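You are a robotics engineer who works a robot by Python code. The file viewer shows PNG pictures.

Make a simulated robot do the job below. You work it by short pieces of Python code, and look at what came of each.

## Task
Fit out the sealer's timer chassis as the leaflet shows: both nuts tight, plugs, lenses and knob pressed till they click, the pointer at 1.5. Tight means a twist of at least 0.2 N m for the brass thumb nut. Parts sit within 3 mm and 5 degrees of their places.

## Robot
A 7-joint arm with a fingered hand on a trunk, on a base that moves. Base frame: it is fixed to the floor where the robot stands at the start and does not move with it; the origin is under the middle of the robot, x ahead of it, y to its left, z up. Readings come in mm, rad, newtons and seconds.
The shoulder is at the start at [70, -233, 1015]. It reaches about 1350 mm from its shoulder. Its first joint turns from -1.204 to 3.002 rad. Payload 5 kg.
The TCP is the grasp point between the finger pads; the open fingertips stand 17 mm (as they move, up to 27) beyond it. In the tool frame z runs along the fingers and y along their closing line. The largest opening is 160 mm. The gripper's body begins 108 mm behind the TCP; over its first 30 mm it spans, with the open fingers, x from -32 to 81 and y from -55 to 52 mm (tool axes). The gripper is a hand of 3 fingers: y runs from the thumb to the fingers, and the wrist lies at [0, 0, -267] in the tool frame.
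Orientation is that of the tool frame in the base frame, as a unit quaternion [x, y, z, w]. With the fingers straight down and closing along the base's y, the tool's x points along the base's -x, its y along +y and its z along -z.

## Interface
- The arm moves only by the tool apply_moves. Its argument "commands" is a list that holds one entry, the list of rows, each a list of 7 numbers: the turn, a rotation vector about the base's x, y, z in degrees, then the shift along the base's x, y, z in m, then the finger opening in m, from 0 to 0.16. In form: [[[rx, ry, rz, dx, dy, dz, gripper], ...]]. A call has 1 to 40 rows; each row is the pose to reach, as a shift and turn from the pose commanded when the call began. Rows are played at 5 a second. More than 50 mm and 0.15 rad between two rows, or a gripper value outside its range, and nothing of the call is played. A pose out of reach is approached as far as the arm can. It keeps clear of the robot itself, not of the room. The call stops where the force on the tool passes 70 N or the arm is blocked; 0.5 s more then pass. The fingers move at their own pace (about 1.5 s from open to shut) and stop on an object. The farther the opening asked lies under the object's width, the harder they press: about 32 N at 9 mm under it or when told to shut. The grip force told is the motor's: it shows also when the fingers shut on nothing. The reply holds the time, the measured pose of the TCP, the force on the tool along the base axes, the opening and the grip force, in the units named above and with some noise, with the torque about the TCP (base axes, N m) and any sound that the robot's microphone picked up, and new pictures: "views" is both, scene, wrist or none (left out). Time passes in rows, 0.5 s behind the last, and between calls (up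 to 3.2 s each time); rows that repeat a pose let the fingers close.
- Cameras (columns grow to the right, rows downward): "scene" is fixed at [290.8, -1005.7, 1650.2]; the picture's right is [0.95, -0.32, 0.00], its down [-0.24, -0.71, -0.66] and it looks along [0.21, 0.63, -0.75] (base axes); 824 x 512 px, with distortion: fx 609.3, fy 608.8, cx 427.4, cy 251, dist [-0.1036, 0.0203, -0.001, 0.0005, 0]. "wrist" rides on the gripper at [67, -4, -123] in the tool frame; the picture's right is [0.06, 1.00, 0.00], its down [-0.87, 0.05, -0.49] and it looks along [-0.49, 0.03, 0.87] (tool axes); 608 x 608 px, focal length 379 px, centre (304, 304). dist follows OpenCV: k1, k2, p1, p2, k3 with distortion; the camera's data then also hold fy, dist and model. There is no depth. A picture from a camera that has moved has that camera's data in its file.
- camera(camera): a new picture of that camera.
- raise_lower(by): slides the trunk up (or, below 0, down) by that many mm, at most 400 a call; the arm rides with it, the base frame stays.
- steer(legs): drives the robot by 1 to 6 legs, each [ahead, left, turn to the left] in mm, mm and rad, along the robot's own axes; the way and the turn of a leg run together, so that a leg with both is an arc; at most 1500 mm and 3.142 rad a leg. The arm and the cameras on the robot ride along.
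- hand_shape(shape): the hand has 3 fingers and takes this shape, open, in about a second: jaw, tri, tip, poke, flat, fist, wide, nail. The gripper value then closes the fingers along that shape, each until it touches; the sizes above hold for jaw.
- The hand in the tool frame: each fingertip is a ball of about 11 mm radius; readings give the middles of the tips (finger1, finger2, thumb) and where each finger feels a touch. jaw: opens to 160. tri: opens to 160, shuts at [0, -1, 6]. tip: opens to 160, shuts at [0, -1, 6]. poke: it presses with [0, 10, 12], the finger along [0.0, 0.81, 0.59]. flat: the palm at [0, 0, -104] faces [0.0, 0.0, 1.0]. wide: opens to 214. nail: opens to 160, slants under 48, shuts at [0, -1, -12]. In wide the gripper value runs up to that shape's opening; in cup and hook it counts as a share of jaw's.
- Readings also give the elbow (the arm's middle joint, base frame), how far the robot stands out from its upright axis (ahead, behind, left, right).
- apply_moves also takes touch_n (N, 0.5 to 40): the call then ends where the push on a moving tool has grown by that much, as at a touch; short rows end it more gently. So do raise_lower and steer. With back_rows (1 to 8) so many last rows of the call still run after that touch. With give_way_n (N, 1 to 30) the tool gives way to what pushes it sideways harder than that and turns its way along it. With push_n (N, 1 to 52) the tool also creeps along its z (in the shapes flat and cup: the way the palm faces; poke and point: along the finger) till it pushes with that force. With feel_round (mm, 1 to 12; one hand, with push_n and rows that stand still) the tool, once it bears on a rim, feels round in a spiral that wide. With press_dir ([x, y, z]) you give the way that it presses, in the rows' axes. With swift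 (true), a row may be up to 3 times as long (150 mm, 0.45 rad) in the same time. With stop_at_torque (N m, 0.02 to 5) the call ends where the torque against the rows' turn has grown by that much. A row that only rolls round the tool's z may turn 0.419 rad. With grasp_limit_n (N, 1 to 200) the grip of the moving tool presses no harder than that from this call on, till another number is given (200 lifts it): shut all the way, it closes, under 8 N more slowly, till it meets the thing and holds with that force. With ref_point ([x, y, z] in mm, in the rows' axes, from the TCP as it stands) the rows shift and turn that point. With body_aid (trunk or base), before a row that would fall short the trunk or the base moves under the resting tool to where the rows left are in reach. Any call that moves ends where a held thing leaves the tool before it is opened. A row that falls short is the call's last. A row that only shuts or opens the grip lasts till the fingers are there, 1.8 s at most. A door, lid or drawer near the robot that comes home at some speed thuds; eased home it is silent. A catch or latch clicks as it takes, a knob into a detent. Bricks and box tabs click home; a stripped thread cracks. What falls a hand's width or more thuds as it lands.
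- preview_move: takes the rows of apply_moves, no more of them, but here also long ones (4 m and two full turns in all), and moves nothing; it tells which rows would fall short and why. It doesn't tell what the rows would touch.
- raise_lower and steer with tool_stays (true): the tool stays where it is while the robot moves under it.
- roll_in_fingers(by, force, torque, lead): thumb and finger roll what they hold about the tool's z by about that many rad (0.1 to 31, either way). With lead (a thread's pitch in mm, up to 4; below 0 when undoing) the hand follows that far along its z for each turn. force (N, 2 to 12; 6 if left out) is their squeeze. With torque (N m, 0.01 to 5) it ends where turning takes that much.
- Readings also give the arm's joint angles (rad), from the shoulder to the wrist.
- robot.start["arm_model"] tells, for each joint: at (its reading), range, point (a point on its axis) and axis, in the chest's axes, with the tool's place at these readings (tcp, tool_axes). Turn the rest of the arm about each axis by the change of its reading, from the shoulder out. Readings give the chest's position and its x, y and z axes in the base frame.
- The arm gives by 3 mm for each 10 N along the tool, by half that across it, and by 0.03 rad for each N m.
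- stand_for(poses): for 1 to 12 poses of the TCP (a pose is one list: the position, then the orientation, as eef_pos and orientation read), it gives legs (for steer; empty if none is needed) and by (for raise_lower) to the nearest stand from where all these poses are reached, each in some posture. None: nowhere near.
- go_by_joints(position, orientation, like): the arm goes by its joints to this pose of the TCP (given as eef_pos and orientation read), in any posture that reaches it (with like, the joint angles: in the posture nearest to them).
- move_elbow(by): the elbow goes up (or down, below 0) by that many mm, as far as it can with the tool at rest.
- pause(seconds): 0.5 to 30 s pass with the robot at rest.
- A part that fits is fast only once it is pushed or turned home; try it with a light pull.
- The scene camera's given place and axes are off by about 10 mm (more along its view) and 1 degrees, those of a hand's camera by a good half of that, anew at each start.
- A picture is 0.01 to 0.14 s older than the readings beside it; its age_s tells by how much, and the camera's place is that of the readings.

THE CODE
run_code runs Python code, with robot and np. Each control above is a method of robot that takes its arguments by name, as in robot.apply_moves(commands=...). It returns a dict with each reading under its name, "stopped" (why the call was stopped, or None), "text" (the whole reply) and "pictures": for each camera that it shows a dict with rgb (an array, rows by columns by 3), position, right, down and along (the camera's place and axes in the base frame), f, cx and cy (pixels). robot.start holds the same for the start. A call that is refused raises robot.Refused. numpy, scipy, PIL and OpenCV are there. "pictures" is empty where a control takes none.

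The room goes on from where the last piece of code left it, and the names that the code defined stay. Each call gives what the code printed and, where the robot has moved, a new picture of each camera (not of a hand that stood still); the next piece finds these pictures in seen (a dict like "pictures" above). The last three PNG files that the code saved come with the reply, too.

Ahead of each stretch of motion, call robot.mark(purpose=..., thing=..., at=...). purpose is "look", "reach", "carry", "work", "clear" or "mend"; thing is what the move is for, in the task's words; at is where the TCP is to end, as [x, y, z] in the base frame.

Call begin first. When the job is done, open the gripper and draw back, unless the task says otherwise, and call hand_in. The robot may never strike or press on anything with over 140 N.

Request:
begin()

```text
The code runs in /workdir/runs/start0.
clock: 0.0
eef_pos: [617.8, -737.9, 1150.1]
orientation: [0.0, 1.0, 0.002, -0.001]
contact_force: [-1.0, -0.1, -0.6]
torque: [0.0, -0.03, 0.01]
grip_width: 159.7
grip_force: 0.0
shape: jaw
fingertips: [[15.7, 90.3, 7.1], [-15.5, 90.3, 7.2], [-0.3, -91.6, 4.9]]
joint angles: [-0.222, 2.56, -0.084, 1.321, -1.463, 1.023, -0.112]
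elbow: [205.9, -547.5, 1466.0]
trunk travel left (down, up): [-405.0, 535.0]
robot x, y, heading: [1.3, -1.9, 0.004]
stands out: [678.0, 280.0, 280.0, 843.0]
chest position: [2.9, -5.1, 1013.7]
chest axes: [[1.0, 0.0, -0.0029], [0.0, 1.0, 0.0053], [0.0029, -0.0053, 1.0]]
at 0 s; pictures: scene, wrist
```

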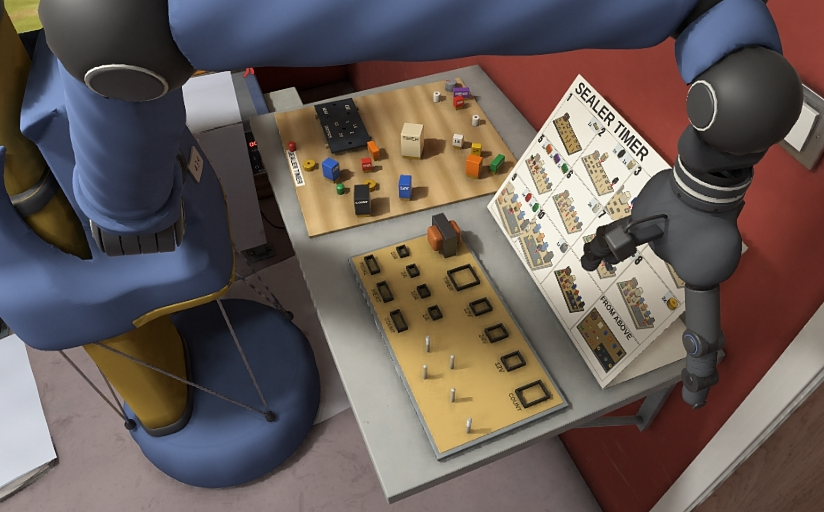

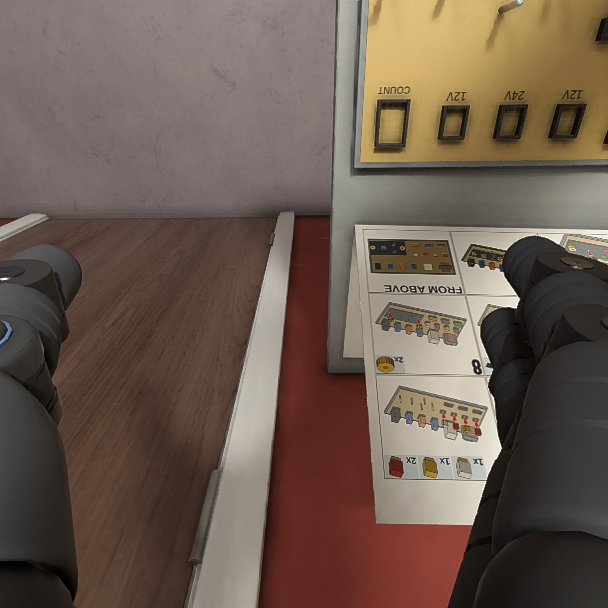

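```python
import numpy as np, cv2, os, json
from PIL import Image
print(os.getcwd())
s=robot.start
for k,v in s.items():
    if k not in('pictures',): print(k, v)
for k,v in s['pictures'].items():
    print(k,{a:(b if a!='rgb' else b.shape) for a,b in v.items()})
def save(name,img,box=None,sc=1):
    if box is not None:
        x0,y0,x1,y1=box; img=img[y0:y1,x0:x1]
    if sc!=1: img=cv2.resize(img,None,fx=sc,fy=sc,interpolation=cv2.INTER_CUBIC)
    Image.fromarray(img).save(name)
sc=s['pictures']['scene']['rgb']
save('a.png',sc,(470,60,760,400),4)
save('b.png',sc,(260,55,540,245),5)
save('c.png',sc,(330,200,590,470),4)
```

```text
/workdir/runs/start0
stopped None
text clock: 0.0
eef_pos: [617.8, -737.9, 1150.1]
orientation: [0.0, 1.0, 0.002, -0.001]
contact_force: [-1.0, -0.1, -0.6]
torque: [0.0, -0.03, 0.01]
grip_width: 159.7
grip_force: 0.0
shape: jaw
fingertips: [[15.7, 90.3, 7.1], [-15.5, 90.3, 7.2], [-0.3, -91.6, 4.9]]
joint angles: [-0.222, 2.56, -0.084, 1.321, -1.463, 1.023, -0.112]
elbow: [205.9, -547.5, 1466.0]
trunk travel left (down, up): [-405.0, 535.0]
robot x, y, heading: [1.3, -1.9, 0.004]
stands out: [678.0, 280.0, 280.0, 843.0]
chest position: [2.9, -5.1, 1013.7]
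chest axes: [[1.0, 0.0, -0.0029], [0.0, 1.0, 0.0053], [0.0029, -0.0053, 1.0]]
clock 0.0
eef_pos [617.8, -737.9, 1150.1]
orientation [0.0, 1.0, 0.002, -0.001]
contact_force [-1.0, -0.1, -0.6]
torque [0.0, -0.03, 0.01]
grip_width 159.7
grip_force 0.0
shape jaw
fingertips [[15.7, 90.3, 7.1], [-15.5, 90.3, 7.2], [-0.3, -91.6, 4.9]]
joint angles [-0.222, 2.56, -0.084, 1.321, -1.463, 1.023, -0.112]
elbow [205.9, -547.5, 1466.0]
trunk travel left (down, up) [-405.0, 535.0]
robot x, y, heading [1.3, -1.9, 0.004]
stands out [678.0, 280.0, 280.0, 843.0]
chest position [2.9, -5.1, 1013.7]
chest axes [[1.0, 0.0, -0.0029], [0.0, 1.0, 0.0053], [0.0029, -0.0053, 1.0]]
arm_model {'at': [-0.22148, 2.5611, -0.0843, 1.32069, -1.46189, 1.02276, -0.11257], 'range': [[-1.15192, 2.96706], [-0.40143, 2.56563], [-2.56563, 2.56563], [0.03491, 2.51327], [-1.46608, 1.46608], [-2.00713, 2.00713], [-3.00197, 3.00197]], 'point': [[67.0, -139.9, 1.5], [67.0, -227.8, 2.0], [97.6, -319.5, 140.0], [205.1, -536.1, 452.2], [617.5, -641.9, 463.3], [608.7, -722.3, 415.0], [608.9, -722.8, 360.0]], 'axis': [[0.0, -1.0, 0.0053], [-0.9762, 0.0012, 0.2169], [0.1813, -0.5441, 0.8192], [0.2007, 0.8359, 0.5108], [-0.0625, -0.5094, 0.8582], [0.9937, -0.1122, 0.0058], [0.0048, -0.0098, -0.9999]], 'slides': [False, False, False, False, False, False, False], 'tcp': [610.0, -724.9, 148.3], 'tool_axes': [[-1.0, -0.0001, -0.0048], [0.0, 1.0, -0.0098], [0.0048, -0.0098, -0.9999]]}
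scene {'position': array([  290.8, -1005.7,  1650.2]), 'right': array([ 0.9472, -0.3206,  0.    ]), 'down': array([-0.24  , -0.7093, -0.6628]), 'along': array([ 0.2125,  0.6278, -0.7488]), 'f': 609.3, 'cx': 427.4, 'cy': 251.0, 'fy': 608.8, 'dist': array([-0.1036,  0.0203, -0.001 ,  0.0005,  0.    ]), 'model': 'radial', 'age_s': 0.096, 'rgb': (512, 824, 3)}
wrist {'position': array([ 550.7, -742.1, 1273. ]), 'right': array([-6.300e-02,  9.981e-01, -3.000e-04]), 'down': array([0.8698, 0.0551, 0.4904]), 'along': array([ 0.4894,  0.0306, -0.8716]), 'f': 378.9, 'cx': 304.0, 'cy': 304.0, 'age_s': 0.113, 'rgb': (608, 608, 3)}
at 0 s; pictures: a.png, b.png, c.png
```

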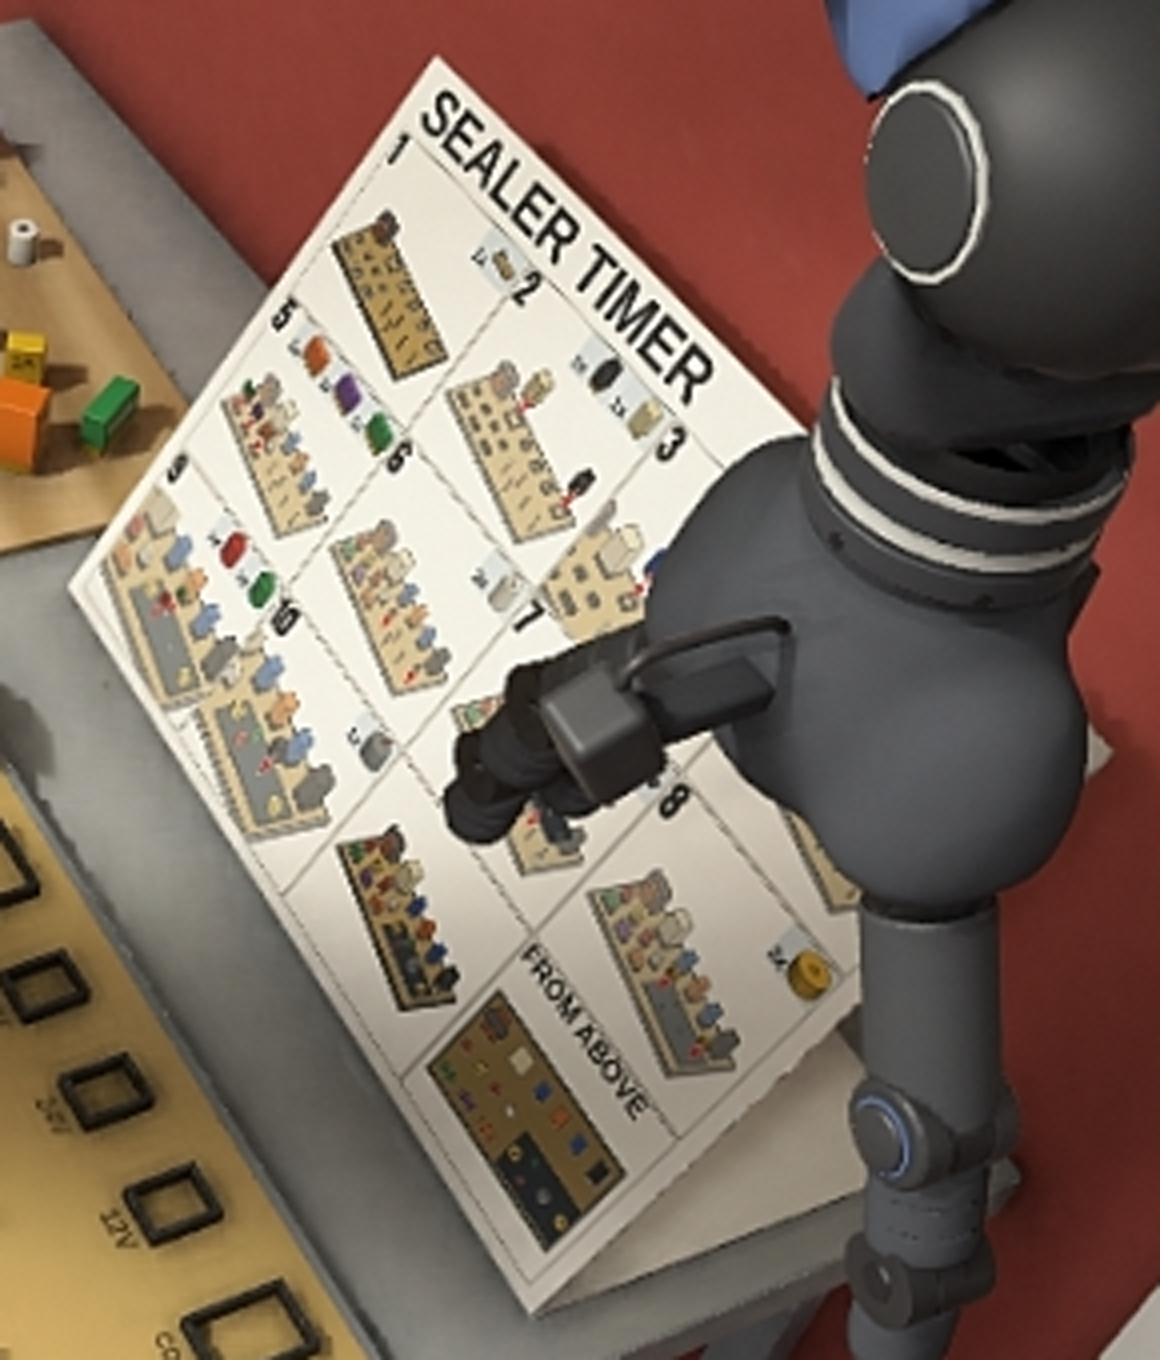

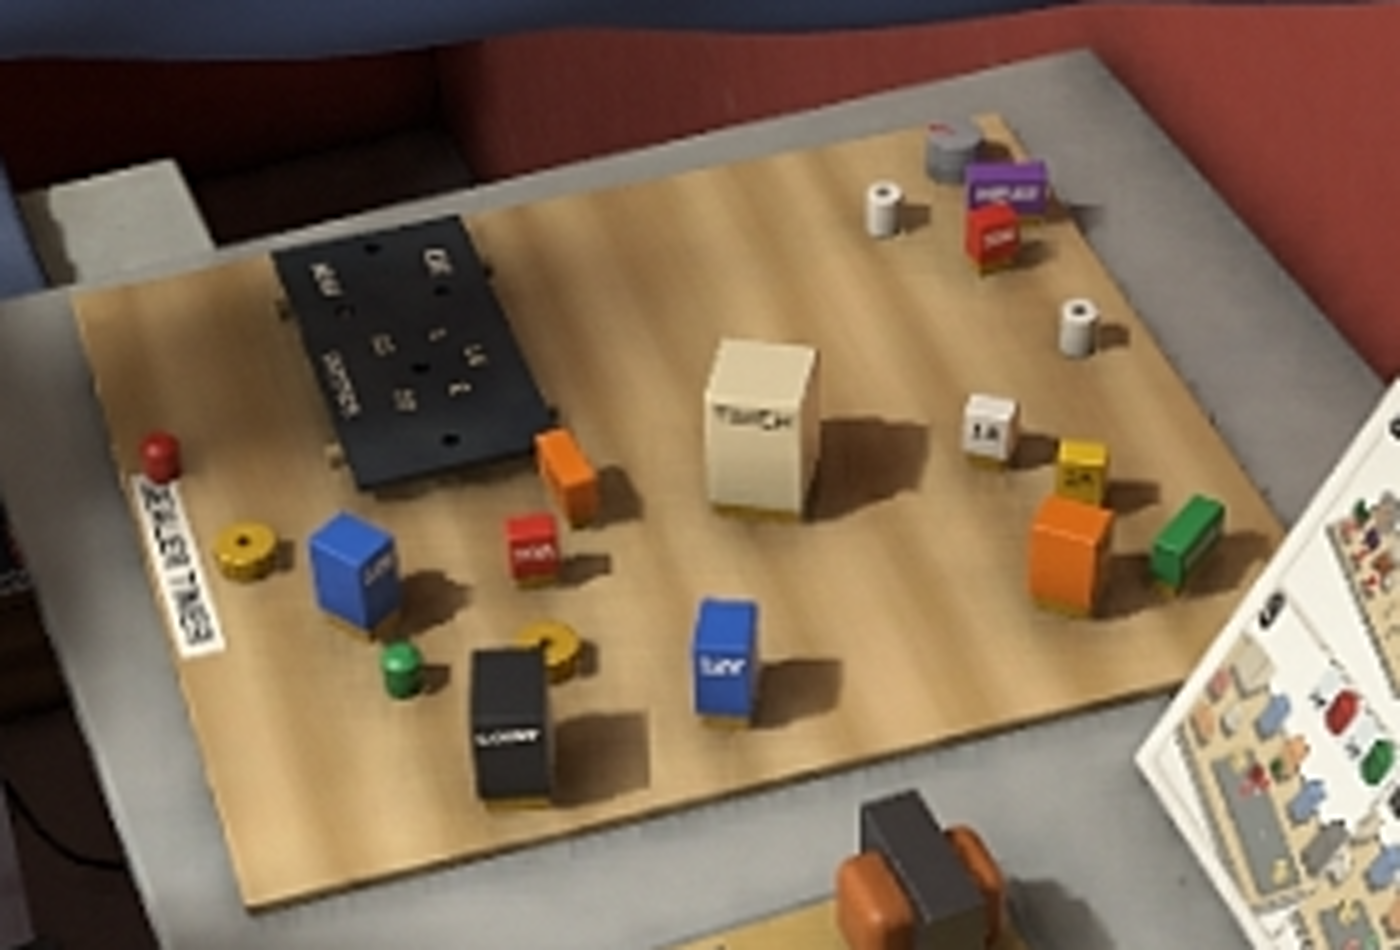

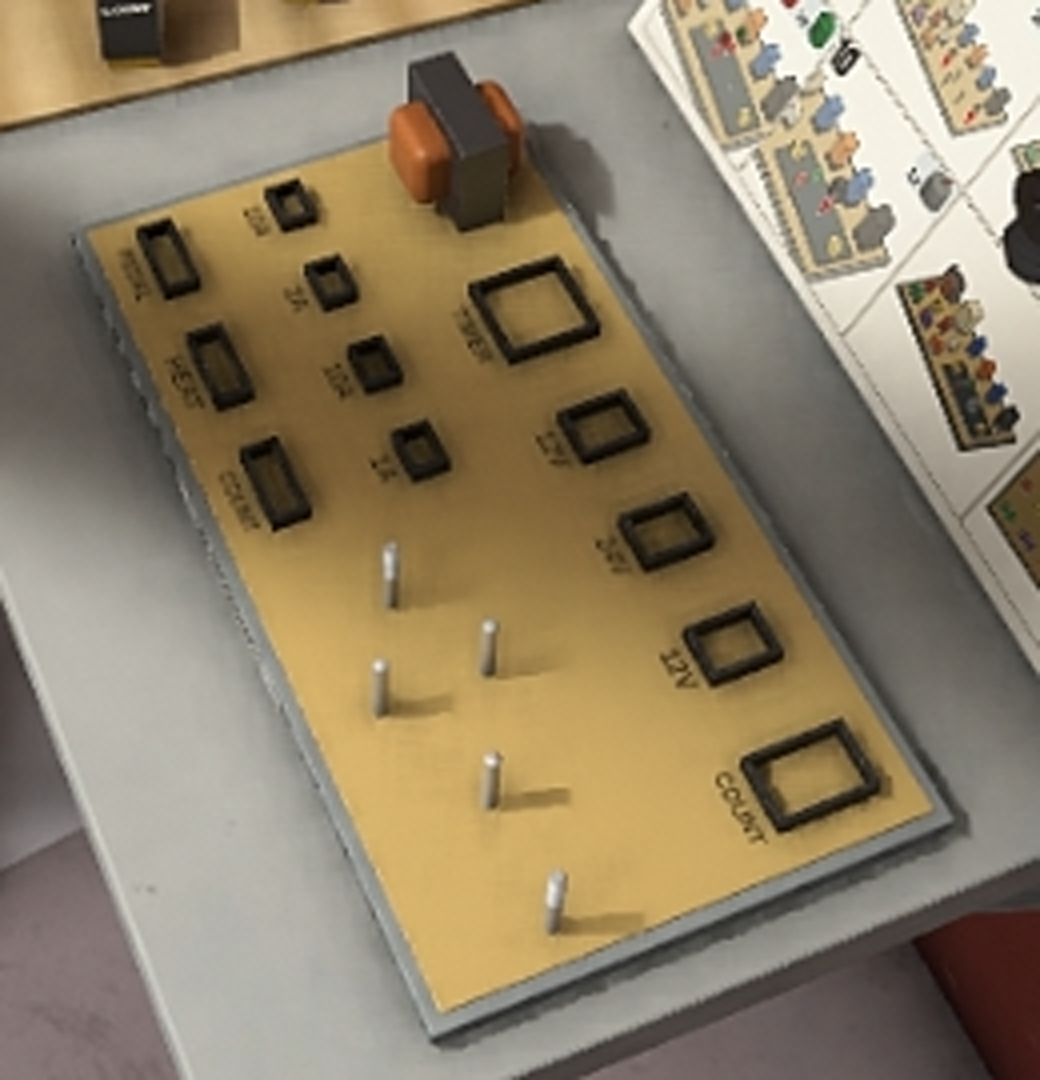

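```python
from scipy.spatial.transform import Rotation as Rot
from scipy.optimize import least_squares
np.set_printoptions(precision=2,suppress=True,linewidth=160)
def camR(c):
    R=np.array([c['right'],c['down'],c['along']],float)
    u,_,vt=np.linalg.svd(R); return u@vt
def camK(c): return np.array([[c['f'],0,c['cx']],[0,c.get('fy',c['f']),c['cy']],[0,0,1.]])
def camD(c): return np.array(c.get('dist',np.zeros(5)),float)
def proj(c,P):
    P=np.atleast_2d(np.array(P,float)); Q=(P-c['position'])@camR(c).T
    uv,_=cv2.projectPoints(Q,np.zeros(3),np.zeros(3),camK(c),camD(c)); return uv.reshape(-1,2)
def ray(c,uv):
    p=cv2.undistortPoints(np.array(uv,float).reshape(-1,1,2),camK(c),camD(c)).reshape(-1,2)
    d=np.c_[p,np.ones(len(p))]@camR(c); return d/np.linalg.norm(d,axis=1)[:,None]
def onz(c,uv,z):
    d=ray(c,uv); t=(z-c['position'][2])/d[:,2]; return c['position']+d*t[:,None]
def tri(obs):
    A=np.zeros((3,3));b=np.zeros(3)
    for c,uv in obs:
        d=ray(c,uv)[0];M=np.eye(3)-np.outer(d,d);A+=M;b+=M@c['position']
    p=np.linalg.solve(A,b); return p,[proj(c,p)[0]-np.array(uv) for c,uv in obs]
def avgpic(cam,n=6):
    ps=[robot.camera(camera=cam)['pictures'][cam] for i in range(n)]
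    c=dict(ps[0]); c['rgb']=np.mean([p['rgb'].astype(np.float32) for p in ps],0).round().astype(np.uint8)
    for k in('position','right','down','along'): c[k]=np.mean([p[k] for p in ps],0)
    return c
S0=avgpic('scene');W0=avgpic('wrist')
print(robot.camera(camera='wrist')['text'])
print(tri([(S0,(563.7,402.5)),(W0,(360,162))]))
print(tri([(S0,(532.5,393.5)),(W0,(392,125))]))
print(tri([(S0,(513.2,360.8)),(W0,(453,123))]))
print(tri([(S0,(603.3,388)),(W0,(356,225))]))
save('a.png',np.ascontiguousarray(W0['rgb'][::-1,::-1]),(0,70,270,400),4)
save('b.png',W0['rgb'],(340,0,608,180),5)
```

```text
taken
(array([ 611.27, -678.29,  851.62]), [array([0.88, 0.35]), array([ 1. , -0.9])])
(array([ 574.09, -650.79,  852.7 ]), [array([0.92, 0.58]), array([ 1.4 , -0.94])])
(array([ 568.91, -590.76,  853.66]), [array([0.45, 0.44]), array([ 0.98, -0.39])])
(array([ 682.1 , -672.48,  842.47]), [array([0.77, 0.11]), array([ 0.62, -0.77])])
at 0 s; pictures: a.png, b.png
```

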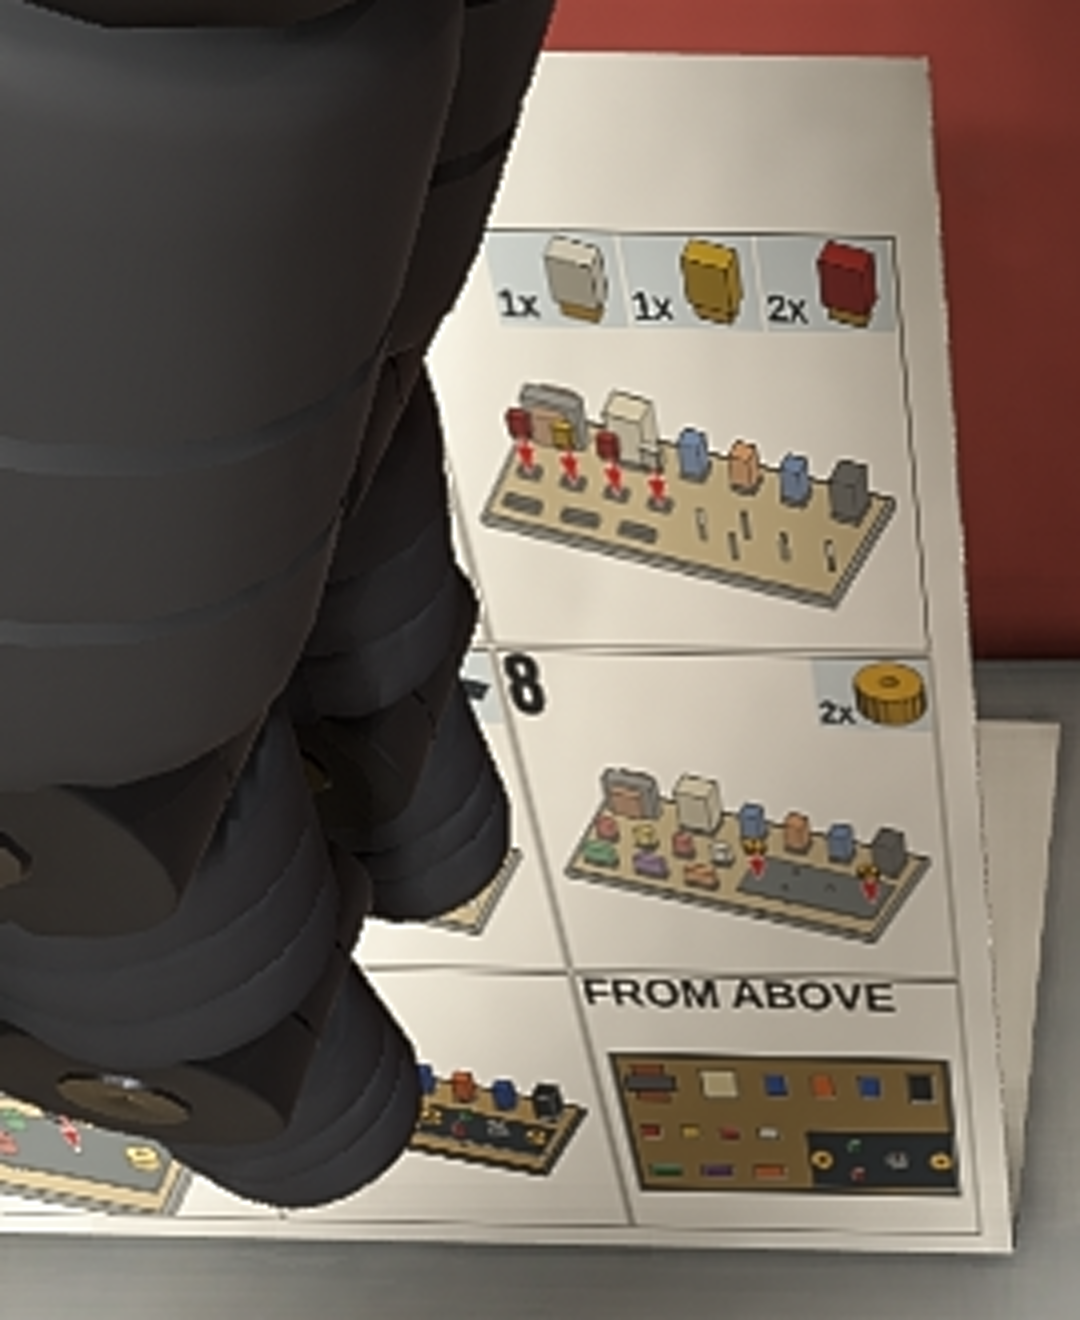

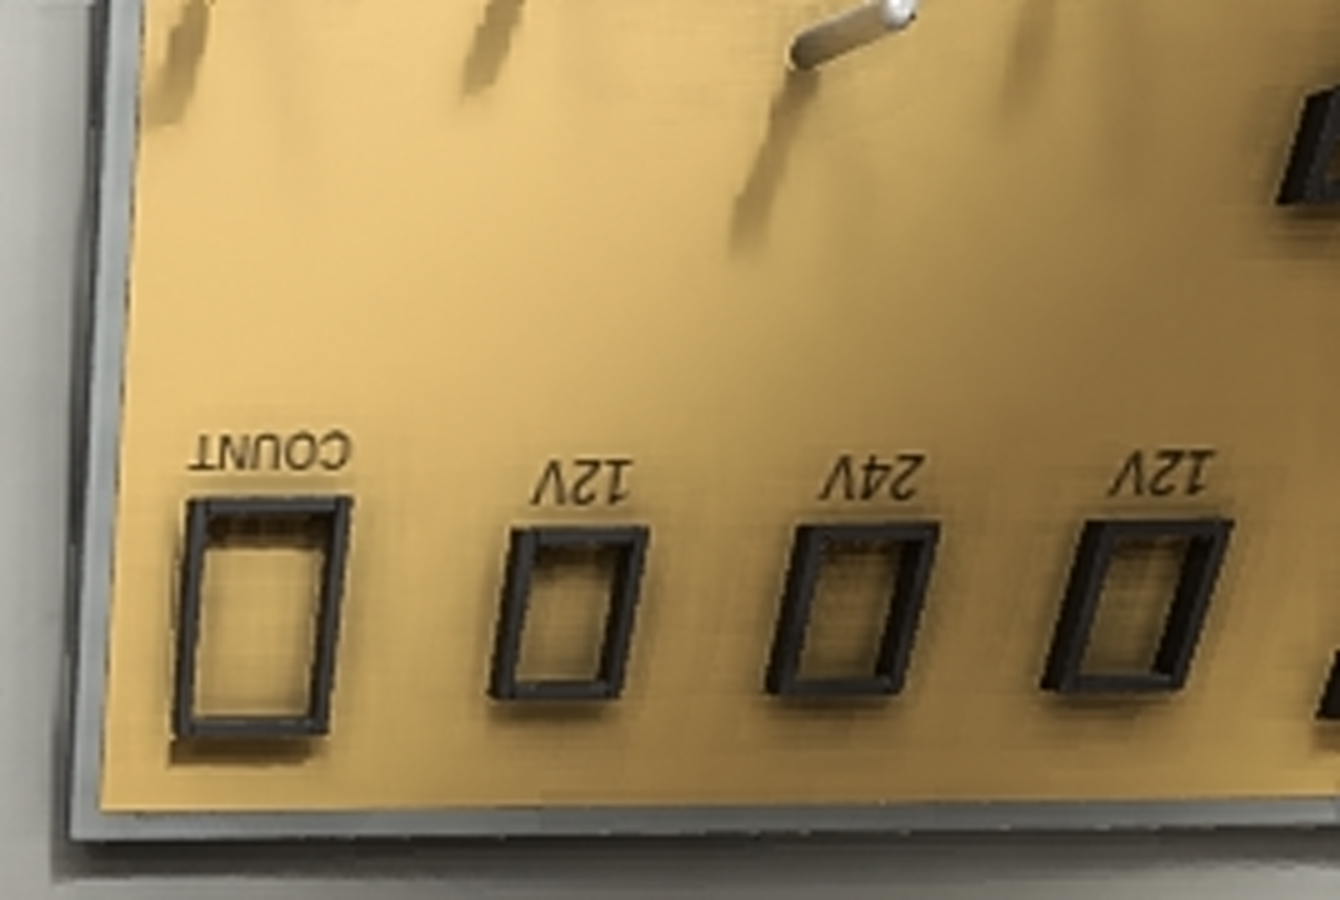

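```python
def ortho(c,z,x0,x1,y0,y1,s=2,grid=50):
    # image: up=+x, left=+y
    H=int((x1-x0)*s);W=int((y1-y0)*s)
    xs=x1-(np.arange(H)+.5)/s; ys=y1-(np.arange(W)+.5)/s
    X,Y=np.meshgrid(xs,ys,indexing='ij')
    P=np.c_[X.ravel(),Y.ravel(),np.full(X.size,z)]
    Q=(P-c['position'])@camR(c).T
    xn=Q[:,0]/Q[:,2];yn=Q[:,1]/Q[:,2];k=camD(c);r2=xn*xn+yn*yn
    rad=1+k[0]*r2+k[1]*r2*r2+k[4]*r2**3
    xd=xn*rad+2*k[2]*xn*yn+k[3]*(r2+2*xn*xn);yd=yn*rad+k[2]*(r2+2*yn*yn)+2*k[3]*xn*yn
    K=camK(c)
    u=(K[0,0]*xd+K[0,2]).reshape(H,W).astype(np.float32);v=(K[1,1]*yd+K[1,2]).reshape(H,W).astype(np.float32)
    im=cv2.remap(c['rgb'],u,v,cv2.INTER_CUBIC)
    if grid:
        ov=im.copy()
        for x in range(int(np.ceil(x0/grid)*grid),int(x1)+1,grid):
            r=int((x1-x)*s);cv2.line(ov,(0,r),(W,r),(0,255,255),1);cv2.putText(im,str(x),(2,r-2),0,0.45,(0,255,255),1);cv2.putText(ov,str(x),(2,r-2),0,0.45,(0,255,255),1)
        for y in range(int(np.ceil(y0/grid)*grid),int(y1)+1,grid):
            r=int((y1-y)*s);cv2.line(ov,(r,0),(r,H),(0,255,255),1);cv2.putText(im,str(y),(r+2,12),0,0.45,(0,255,255),1);cv2.putText(ov,str(y),(r+2,12),0,0.45,(0,255,255),1)
        im=cv2.addWeighted(im,.65,ov,.35,0)
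    return im
save('a.png',ortho(S0,848,280,900,-780,200,1.6))
src=np.float32([[470+437/4,60+57/4],[470+70/4,60+588/4],[470+535/4,60+1315/4]])
print(tri([(S0,(603.3,388)),(W0,(356,225))]))
print(onz(S0,[(487.5,207)],842),onz(S0,[(388,497),(255,116),(477,65),(747,247),(274,113),(460,78),(310,236)],840))
print(robot.start['arm_model'])
```

```text
(array([ 682.1 , -672.48,  842.47]), [array([0.77, 0.11]), array([ 0.62, -0.77])])
[[ 663.75 -259.06  842.  ]] [[ 331.38 -722.7   840.  ]
 [ 283.69  181.4   840.  ]
 [ 833.02  214.97  840.  ]
 [1079.78 -505.7   840.  ]
 [ 326.32  178.08  840.  ]
 [ 772.42  173.61  840.  ]
 [ 329.69 -223.24  840.  ]]
{'at': [-0.22148, 2.5611, -0.0843, 1.32069, -1.46189, 1.02276, -0.11257], 'range': [[-1.15192, 2.96706], [-0.40143, 2.56563], [-2.56563, 2.56563], [0.03491, 2.51327], [-1.46608, 1.46608], [-2.00713, 2.00713], [-3.00197, 3.00197]], 'point': [[67.0, -139.9, 1.5], [67.0, -227.8, 2.0], [97.6, -319.5, 140.0], [205.1, -536.1, 452.2], [617.5, -641.9, 463.3], [608.7, -722.3, 415.0], [608.9, -722.8, 360.0]], 'axis': [[0.0, -1.0, 0.0053], [-0.9762, 0.0012, 0.2169], [0.1813, -0.5441, 0.8192], [0.2007, 0.8359, 0.5108], [-0.0625, -0.5094, 0.8582], [0.9937, -0.1122, 0.0058], [0.0048, -0.0098, -0.9999]], 'slides': [False, False, False, False, False, False, False], 'tcp': [610.0, -724.9, 148.3], 'tool_axes': [[-1.0, -0.0001, -0.0048], [0.0, 1.0, -0.0098], [0.0048, -0.0098, -0.9999]]}
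at 0 s; pictures: a.png
```

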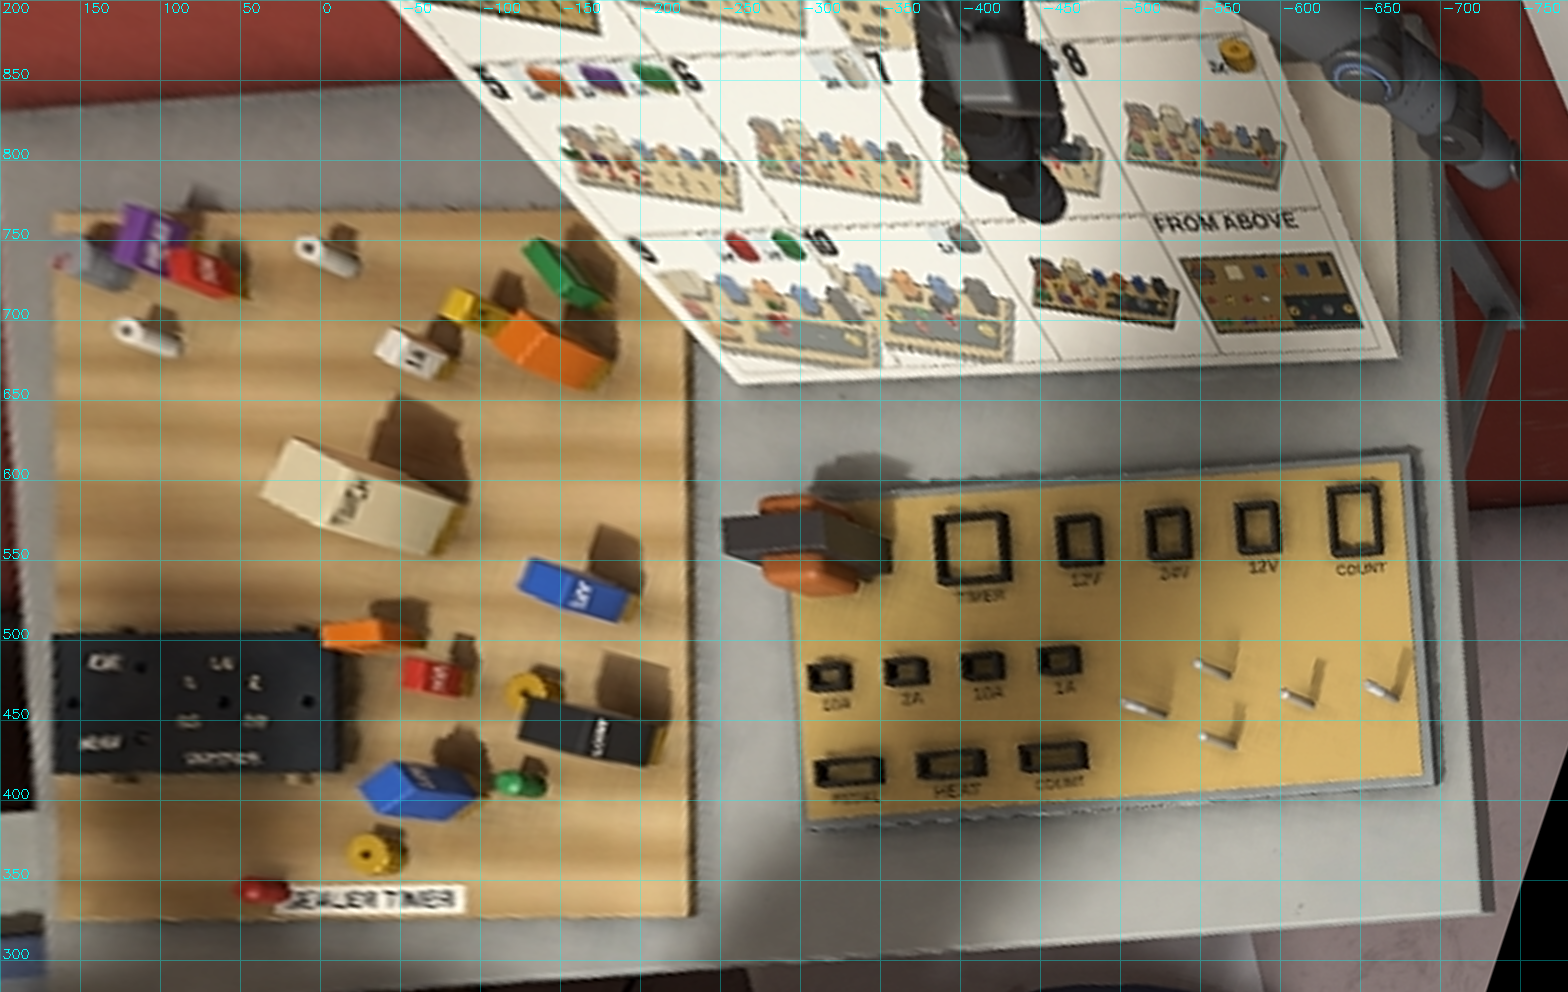

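```python
from scipy.spatial.transform import Slerp
from scipy.interpolate import PchipInterpolator, CubicSpline
R0=Rot.from_matrix(np.diag([-1.,1,-1]))
def RY(yaw): return Rot.from_euler('z',yaw,degrees=True)*R0
def yawof(R): 
    m=(R*R0.inv()).as_matrix(); return np.degrees(np.arctan2(m[1,0]-m[0,1],m[0,0]+m[1,1]))
def tiltof(R):
    return np.degrees(R.apply([0,0,1])[:2])
last=dict(robot.start); LOG=[]
def pos(r=None): return np.array((r or last)['eef_pos'],float)
def ori(r=None): return Rot.from_quat((r or last)['orientation'])
for p,yw in [((435,-195,900),-10),((575,-645,880),-86),((575,-645,880),94),((345,20,860),0),((345,20,860),90),((740,120,860),0),((740,120,860),-90),((415,-330,870),-86),((415,-330,870),94)]:
    print(p,yw,robot.stand_for(poses=[list(map(float,p))+list(RY(yw).as_quat())])['text'])
d=np.array([435,-195,900])-pos()
r=robot.preview_move(commands=[[[0,0,-10,*(d/1000),0.1]]]);print(r['text'])
d2=np.array([575,-645,880])-pos()
r=robot.preview_move(commands=[[[0,0,-10,*(d/1000),0.1],[0,0,-86,*(d2/1000),0.1]]]);print(r['text'],r.keys())
```

```text
(435, -195, 900) -10 legs: []
by: -100.0
(575, -645, 880) -86 legs: []
by: 0.0
(575, -645, 880) 94 legs: []
by: 0.0
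(345, 20, 860) 0 legs: []
by: -100.0
(345, 20, 860) 90 legs: []
by: -100.0
(740, 120, 860) 0 legs: []
by: 0.0
(740, 120, 860) -90 legs: []
by: 0.0
(415, -330, 870) -86 legs: []
by: -100.0
(415, -330, 870) 94 legs: []
by: -100.0
would fall short: row 1 (row 1: joint 2, 4 at its end (1 is at the shoulder); short by 33.0 mm and 0.017 rad; the last pose is in reach with the trunk moved by -50.0 mm; with body_aid the robot looks for a place from which the rows are in reach)
fingertips at the last pose, as now bent (base frame): [[434.0, -102.0, 895.0], [463.0, -107.0, 895.0], [417.0, -284.0, 897.0]]
would fall short: row 1 (row 1: joint 2, 4 at its end (1 is at the shoulder); short by 33.0 mm and 0.017 rad; another posture of the arm reaches the last pose; with body_aid the robot looks for a place from which the rows are in reach)
fingertips at the last pose, as now bent (base frame): [[661.0, -622.0, 875.0], [664.0, -652.0, 875.0], [481.0, -649.0, 877.0]] dict_keys(['stopped', 'text', 'would fall short', 'fingertips at the last pose, as now bent (base frame)', 'pictures'])
at 0 s; pictures: scene, wrist
```

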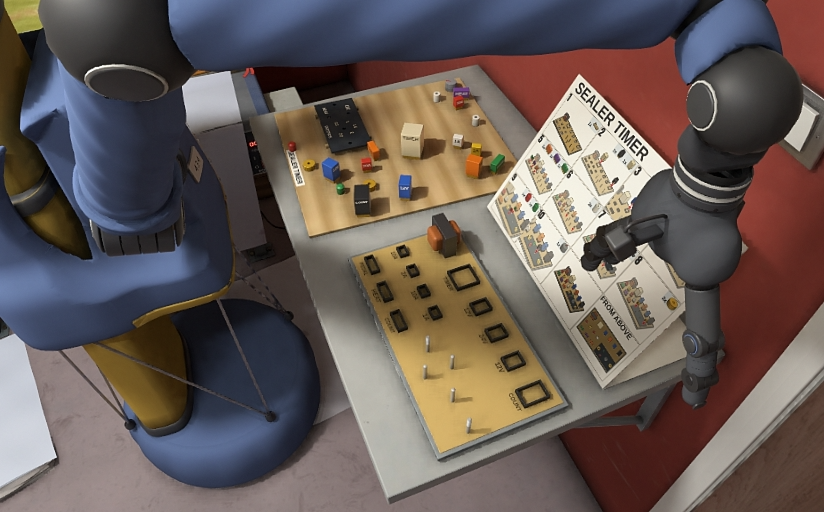

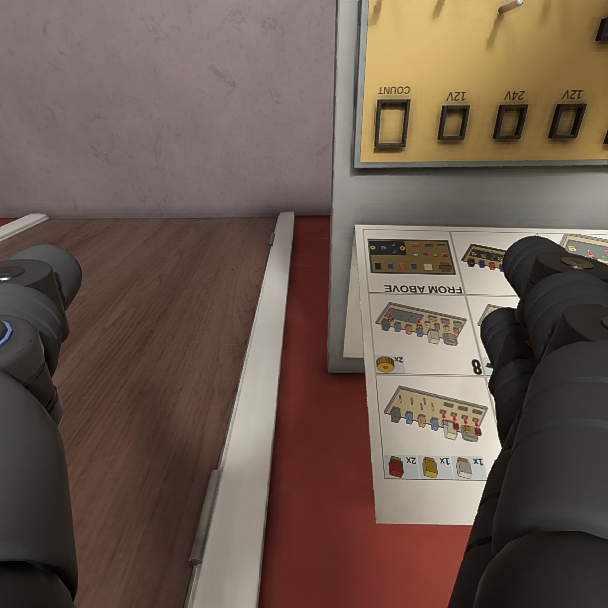

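```python
AM=robot.start['arm_model']
q0=np.array(AM['at']);QR=np.array(AM['range']);PT=np.array(AM['point']);AX=np.array(AM['axis']);AX=AX/np.linalg.norm(AX,axis=1)[:,None]
TA=np.array(AM['tool_axes']).T
def rodr(a,t):
    K=np.array([[0,-a[2],a[1]],[a[2],0,-a[0]],[-a[1],a[0],0]]);return np.eye(3)+np.sin(t)*K+(1-np.cos(t))*K@K
def fk(q):
    R=np.eye(3);t=np.zeros(3);pts=[];axs=[]
    for i in range(7):
        pts.append(R@PT[i]+t);axs.append(R@AX[i])
        Ri=rodr(AX[i],q[i]-q0[i]);ti=PT[i]-Ri@PT[i]
        t=R@ti+t;R=R@Ri
    return R@np.array(AM['tcp'])+t,R@TA,np.array(pts),np.array(axs)
from scipy.optimize import minimize
def best_margin(p,R,qi):
    Rm=R.as_matrix()
    def eq(x):
        a,b,_,_=fk(x[:7]);E=b@Rm.T
        return np.r_[(a-p)/300,(E[2,1]-E[1,2])/2,(E[0,2]-E[2,0])/2,(E[1,0]-E[0,1])/2]
    def ine(x): return np.r_[x[:6]-QR[:6,0]-x[7],QR[:6,1]-x[:6]-x[7]]
    s=minimize(lambda x:-x[7],np.r_[qi,0],constraints=[{'type':'eq','fun':eq},{'type':'ineq','fun':ine}],method='SLSQP',options={'maxiter':60})
    return (s.x[7] if np.abs(eq(s.x)).max()<1e-3 else -9),s.x[:7]
chest=np.array(robot.start['chest position'])
tests=[(345,20,855),(345,20,950),(435,-195,880),(435,-195,1000),(415,-330,865),(415,-330,980),(575,-645,880),(575,-645,1000),(465,-665,870),(740,120,860),(740,120,980)]
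for dx in(0,-100,-200):
  for dz in(0,-100,-200,-300):
    ms=[best_margin(np.array(t)-chest-[dx,0,dz],RY(0),q0)[0] for t in tests]
    print(dx,dz,np.array(ms))
```

```text
0 0 [-9.00e+00 -9.93e+10 -3.79e-02  8.34e-02 -6.37e-02  4.09e-02  3.27e-01  2.14e-01  3.31e-01 -4.14e-01 -4.42e-01]
0 -100 [-5.59e+09 -1.36e-01  5.79e-02  1.50e-01  2.22e-02  1.83e-01  2.34e-01  1.01e-01  2.36e-01 -4.35e-01 -4.89e-01]
0 -200 [-0.13 -0.13  0.17  0.03  0.16  0.06  0.13 -0.04  0.13 -0.48 -0.57]
0 -300 [-0.13 -0.18  0.06 -0.18  0.08 -0.15 -0.01 -0.37  0.   -0.55 -0.77]
-100 0 [-2.67e+12 -1.73e-01  1.75e-01  1.47e-01  1.42e-01  2.34e-01  2.97e-01  1.85e-01  3.38e-01 -4.97e-01 -5.47e-01]
-100 -100 [-0.17 -0.16  0.16  0.08  0.22  0.16  0.21  0.07  0.24 -0.54 -0.63]
-100 -200 [-0.16 -0.17  0.1  -0.03  0.17  0.03  0.09 -0.1   0.14 -0.61 -9.  ]
-100 -300 [-0.18 -0.24 -0.01 -0.23  0.05 -0.16 -0.06 -0.02  0.01 -0.8  -9.  ]
-200 0 [-9.   -0.18  0.13  0.08  0.26  0.19  0.23  0.12  0.31 -0.67 -0.81]
-200 -100 [-0.18 -0.19  0.09  0.    0.2   0.1   0.14 -0.02  0.22 -0.79 -0.84]
-200 -200 [-0.19 -0.22  0.02 -0.11  0.12 -0.02  0.01 -0.29  0.11 -0.84 -9.  ]
-200 -300 [-0.22 -0.3  -0.08 -0.31  0.   -0.21 -0.22 -0.04 -0.03 -9.   -9.  ]
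at 0 s; pictures: none, as the robot has not moved
```

```python
import time
rng=np.random.default_rng(0)
def ik(p,Rm,qi,it=60):
    q=qi.copy()
    for k in range(it):
        a,b,pts,axs=fk(q)
        e=np.r_[(p-a)/300,Rot.from_matrix(Rm@b.T).as_rotvec()]
        if np.abs(e).max()<1e-4: return q
        J=np.r_[np.cross(axs,a-pts).T/300,axs.T]
        dq=J.T@np.linalg.solve(J@J.T+1e-3*np.eye(6),e)
        q=q+dq*min(1,0.5/np.abs(dq).max())
    return None
def marg(q): return np.minimum(q-QR[:,0],QR[:,1]-q)
def postures(p,R,n=25):
    out=[]
    for k in range(n):
        q=ik(p,R.as_matrix(),rng.uniform(QR[:,0],QR[:,1]))
        if q is None: continue
        mid=QR.mean(1);q=(q-mid+np.pi)%(2*np.pi)-np.pi+mid
        m,q=best_margin(p,R,q)
        if -0.05<m<2 and not any(np.abs(q-o[1]).max()<0.2 for o in out): out.append((m,q))
    return sorted(out,key=lambda o:-o[0])
t=time.time()
for tt in [(345,20,870),(435,-195,880),(575,-645,880),(740,120,860)]:
    for dz in (0,-150,150,300):
        for m,q in postures(np.array(tt)-chest-[0,0,dz],RY(0),12):
            print(tt,dz,round(m,2),q,'elbow',fk(q)[2][3]+chest+[0,0,dz])
print(time.time()-t)
save('a.png',S0['rgb'],(130,40,380,340),4)
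```

```text
(345, 20, 870) -150 0.12 [ 2.3   0.39 -1.28  2.39 -1.34  0.86  2.21] elbow [ 457.34 -411.67 1232.68]
(345, 20, 870) 300 0.01 [ 2.05 -0.11 -2.29  2.5  -0.71 -0.22  2.32] elbow [ 572.8  -143.44 1551.98]
(345, 20, 870) 300 0.01 [ 1.79  0.07 -2.05  2.5  -1.11 -0.22  2.32] elbow [ 622.49 -239.7  1422.24]
(435, -195, 880) 0 -0.04 [ 2.92  0.49 -2.6   2.55 -0.63  0.54  1.71] elbow [ 213.31 -476.93 1502.13]
(435, -195, 880) 0 -0.04 [-0.26  2.6   0.6   2.55 -0.7   0.54  1.71] elbow [ 226.46 -499.99 1485.76]
(435, -195, 880) -150 0.12 [ 2.69  0.8  -1.9   2.39 -1.34  0.88  1.57] elbow [ 262.89 -607.63 1238.63]
(435, -195, 880) -150 0.12 [-0.45  2.34  1.24  2.39 -1.34  0.88  1.57] elbow [ 263.04 -607.69 1238.56]
(435, -195, 880) 300 -0.01 [ 2.11  0.48 -2.57  2.52 -0.74 -0.22  1.69] elbow [ 520.64 -471.86 1553.35]
(435, -195, 880) 300 -0.01 [-1.1   2.57  0.69  2.52 -0.88 -0.21  1.7 ] elbow [ 516.81 -513.42 1511.65]
(575, -645, 880) 0 0.43 [2.5  0.03 2.14 1.94 0.69 0.67 1.14] elbow [ 422.23 -277.24 1452.31]
(575, -645, 880) 0 0.33 [-0.13  2.24 -0.04  1.91 -1.14  0.56  0.49] elbow [ 152.23 -672.89 1356.92]
(575, -645, 880) -150 0.18 [-0.06  2.38  0.    1.77 -1.28  0.78  0.35] elbow [ 132.05 -616.71 1272.67]
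(575, -645, 880) 150 0.45 [-0.31  2.12 -0.04  1.95 -1.02  0.35  0.55] elbow [ 193.07 -712.7  1432.95]
(575, -645, 880) 150 0.45 [2.21 0.04 2.12 1.96 0.81 0.4  1.16] elbow [ 528.44 -288.5  1487.23]
(575, -645, 880) 150 -0.03 [ 2.58  1.36 -2.59  1.91 -1.49  0.17  0.45] elbow [ 169.25 -777.63 1266.6 ]
(575, -645, 880) 300 0.53 [-0.62  2.04  0.05  1.91 -0.87  0.17  0.56] elbow [ 247.6  -733.08 1502.9 ]
(575, -645, 880) 300 0.18 [ 2.12  1.4  -2.38  1.87 -1.29  0.01  0.44] elbow [ 189.27 -781.15 1359.92]
(740, 120, 860) 0 0.44 [ 2.25  0.07 -2.12  1.65 -1.02  0.64  1.56] elbow [ 517.86 -240.38 1356.31]
(740, 120, 860) -150 0.41 [ 2.45  0.04 -2.16  1.54 -1.06  0.9   1.47] elbow [ 444.19 -221.43 1285.82]
(740, 120, 860) 150 0.45 [ 2.04  0.08 -2.12  1.67 -1.02  0.42  1.58] elbow [ 580.83 -242.44 1401.51]
(740, 120, 860) 300 0.44 [ 1.8   0.07 -2.12  1.6  -1.02  0.22  1.53] elbow [ 621.68 -237.77 1426.43]
21.114387035369873
at 0 s; pictures: a.png
```

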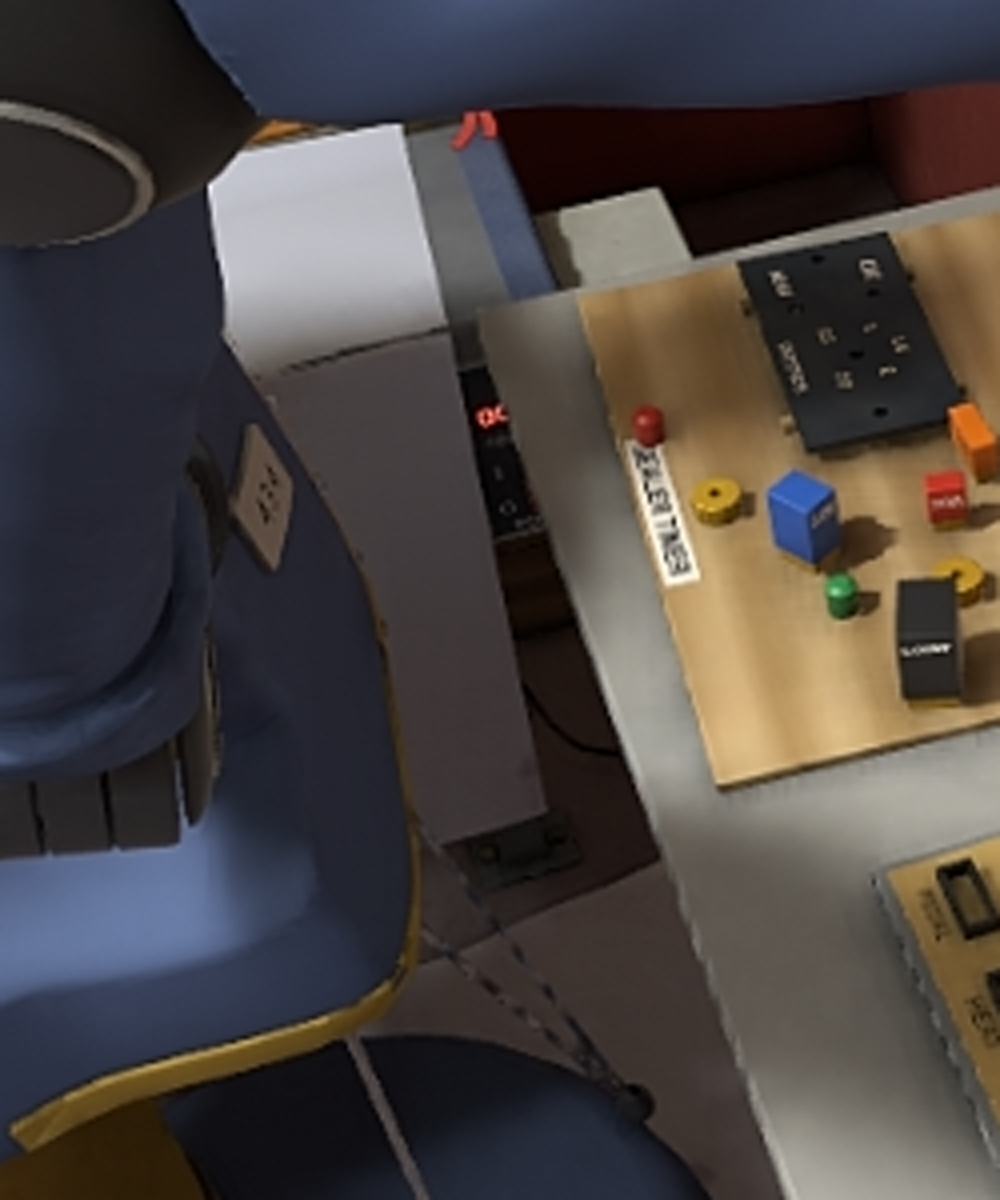

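```python
print(onz(S0,[(260,252),(245,263),(275,250),(243,252),(267,243),(50,465),(28,336),(0,512),(215,395),(290,315),(270,415),(130,425)],0))
tests=[(345,20,855),(345,20,950),(435,-195,880),(415,-330,865),(415,-330,980),(575,-645,880),(575,-645,980),(465,-665,870),(740,120,860),(740,120,960),(455,70,860)]
def evalstand(dx,dy,h,dz,qi):
    Rh=Rot.from_euler('z',h);ms=[];qs=[]
    for t in tests:
        p=Rh.inv().apply(np.array(t)-chest-[dx,dy,dz]);R=Rh.inv()*RY(np.degrees(h))
        q=ik(p,R.as_matrix(),qi)
        m,q=best_margin(p,R,q if q is not None else qi);ms.append(m if abs(m)<5 else -9);qs.append(q)
    return np.array(ms),np.array(qs)
qA=np.array([-0.3,2.2,0.4,2.0,-1.1,0.6,0.5])
t=time.time()
for dx,dy,h in[(0,250,0),(-100,250,0),(-100,400,0),(-100,150,.5),(-200,0,.7),(-200,150,.7),(-200,0,1.0),(-150,200,.7),(-100,200,1.0)]:
  for dz in(-50,100,250):
    ms,qs=evalstand(dx,dy,h,dz,qA);print(dx,dy,h,dz,ms,round(ms.min(),2))
print(time.time()-t)
```

```text
[[ 180.07  568.43    0.  ]
 [ 120.43  532.94    0.  ]
 [ 234.13  560.46    0.  ]
 [ 120.32  588.59    0.  ]
 [ 211.41  604.6     0.  ]
 [-533.21  -54.36    0.  ]
 [-635.02  445.32    0.  ]
 [-668.85 -157.73   -0.  ]
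 [ -40.07   30.39    0.  ]
 [ 234.32  254.58    0.  ]
 [ 110.27  -87.15    0.  ]
 [-298.51    6.42    0.  ]]
0 250 0 -50 [-0.18 -0.07  0.12  0.25  0.17  0.29  0.18  0.31 -0.03 -0.08  0.03] -0.18
0 250 0 100 [-0.26 -0.23  0.03  0.19  0.23  0.43  0.34  0.45 -0.02 -0.02 -0.04] -0.26
0 250 0 250 [-0.2  -0.26  0.07  0.23  0.19  0.56  0.48  0.6  -0.09 -0.04  0.01] -0.26
-100 250 0 -50 [-0.    0.1   0.29  0.3   0.19  0.25  0.13  0.31 -0.13 -0.19  0.15] -0.19
-100 250 0 100 [-0.07 -0.04  0.24  0.36  0.33  0.39  0.3   0.45 -0.1  -0.11  0.15] -0.11
-100 250 0 250 [-0.01 -0.06  0.27  0.39  0.36  0.31  0.43  0.57 -0.16 -0.11  0.04] -0.16
-100 400 0 -50 [ 0.05  0.15  0.28  0.3   0.18  0.21  0.18  0.32  0.01 -0.06  0.26] -0.06
-100 400 0 100 [-0.01  0.02  0.41  0.44  0.33  0.25  0.24  0.45  0.05  0.04  0.2 ] -0.01
-100 400 0 250 [ 0.04 -0.    0.44  0.57  0.47  0.02  0.19  0.26 -0.03  0.03  0.23] -0.03
-100 150 0.5 -50 [-0.18 -0.07  0.08  0.13  0.03  0.26  0.17  0.17  0.2   0.12  0.04] -0.18
-100 150 0.5 100 [-0.26 -0.22 -0.01  0.12  0.16  0.38  0.3   0.28  0.29  0.23 -0.03] -0.26
-100 150 0.5 250 [-0.19 -0.25  0.03  0.17  0.12  0.53  0.43  0.4   0.19  0.27  0.02] -0.25
-200 0 0.7 -50 [0.   0.1  0.15 0.17 0.06 0.22 0.13 0.11 0.16 0.07 0.26] 0.0
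-200 0 0.7 100 [-0.06 -0.03  0.07  0.11  0.15  0.34  0.26  0.21  0.25  0.2   0.21] -0.06
-200 0 0.7 250 [-0.01 -0.05  0.1   0.16  0.11  0.47  0.38  0.32  0.15  0.23  0.24] -0.05
-200 150 0.7 -50 [-0.06  0.04  0.16  0.09 -0.01  0.28  0.22  0.17  0.26  0.16  0.18] -0.06
-200 150 0.7 100 [-0.13 -0.1   0.17  0.2   0.11  0.39  0.32  0.26  0.37  0.3   0.11] -0.13
-200 150 0.7 250 [-0.07 -0.12  0.2   0.33  0.23  0.52  0.43  0.5   0.32  0.4   0.16] -0.12
-200 0 1.0 -50 [-0.09  0.01  0.07 -0.07 -0.14  0.04  0.01 -0.11  0.3   0.2   0.15] -0.14
-200 0 1.0 100 [-0.16 -0.13  0.03  0.02 -0.05  0.1   0.06  0.34  0.43  0.34  0.09] -0.16
-200 0 1.0 250 [-0.1  -0.15  0.07  0.16  0.04  0.55  0.45  0.39  0.52  0.46  0.14] -0.15
-150 200 0.7 -50 [-0.15 -0.04  0.09  0.01 -0.07  0.27  0.22  0.15  0.29  0.19  0.06] -0.15
-150 200 0.7 100 [-0.22 -0.19  0.13  0.11  0.03  0.36  0.3   0.22  0.41  0.33 -0.01] -0.22
-150 200 0.7 250 [-0.15 -0.21  0.16  0.22  0.13  0.47  0.4   0.58  0.45  0.44  0.04] -0.21
-100 200 1.0 -50 [-0.27 -0.15 -0.22 -0.31 -0.35  0.05  0.08 -0.11  0.27  0.17 -0.09] -0.35
-100 200 1.0 100 [-0.33 -0.31 -0.17 -0.29 -0.31  0.23  0.05  0.13  0.41  0.32 -0.16] -0.33
-100 200 1.0 250 [-0.25 -0.32  0.11  0.33  0.3   0.26  0.25  0.15  0.49  0.46 -0.1 ] -0.32
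23.40852928161621
at 0 s; pictures: none, as the robot has not moved
```

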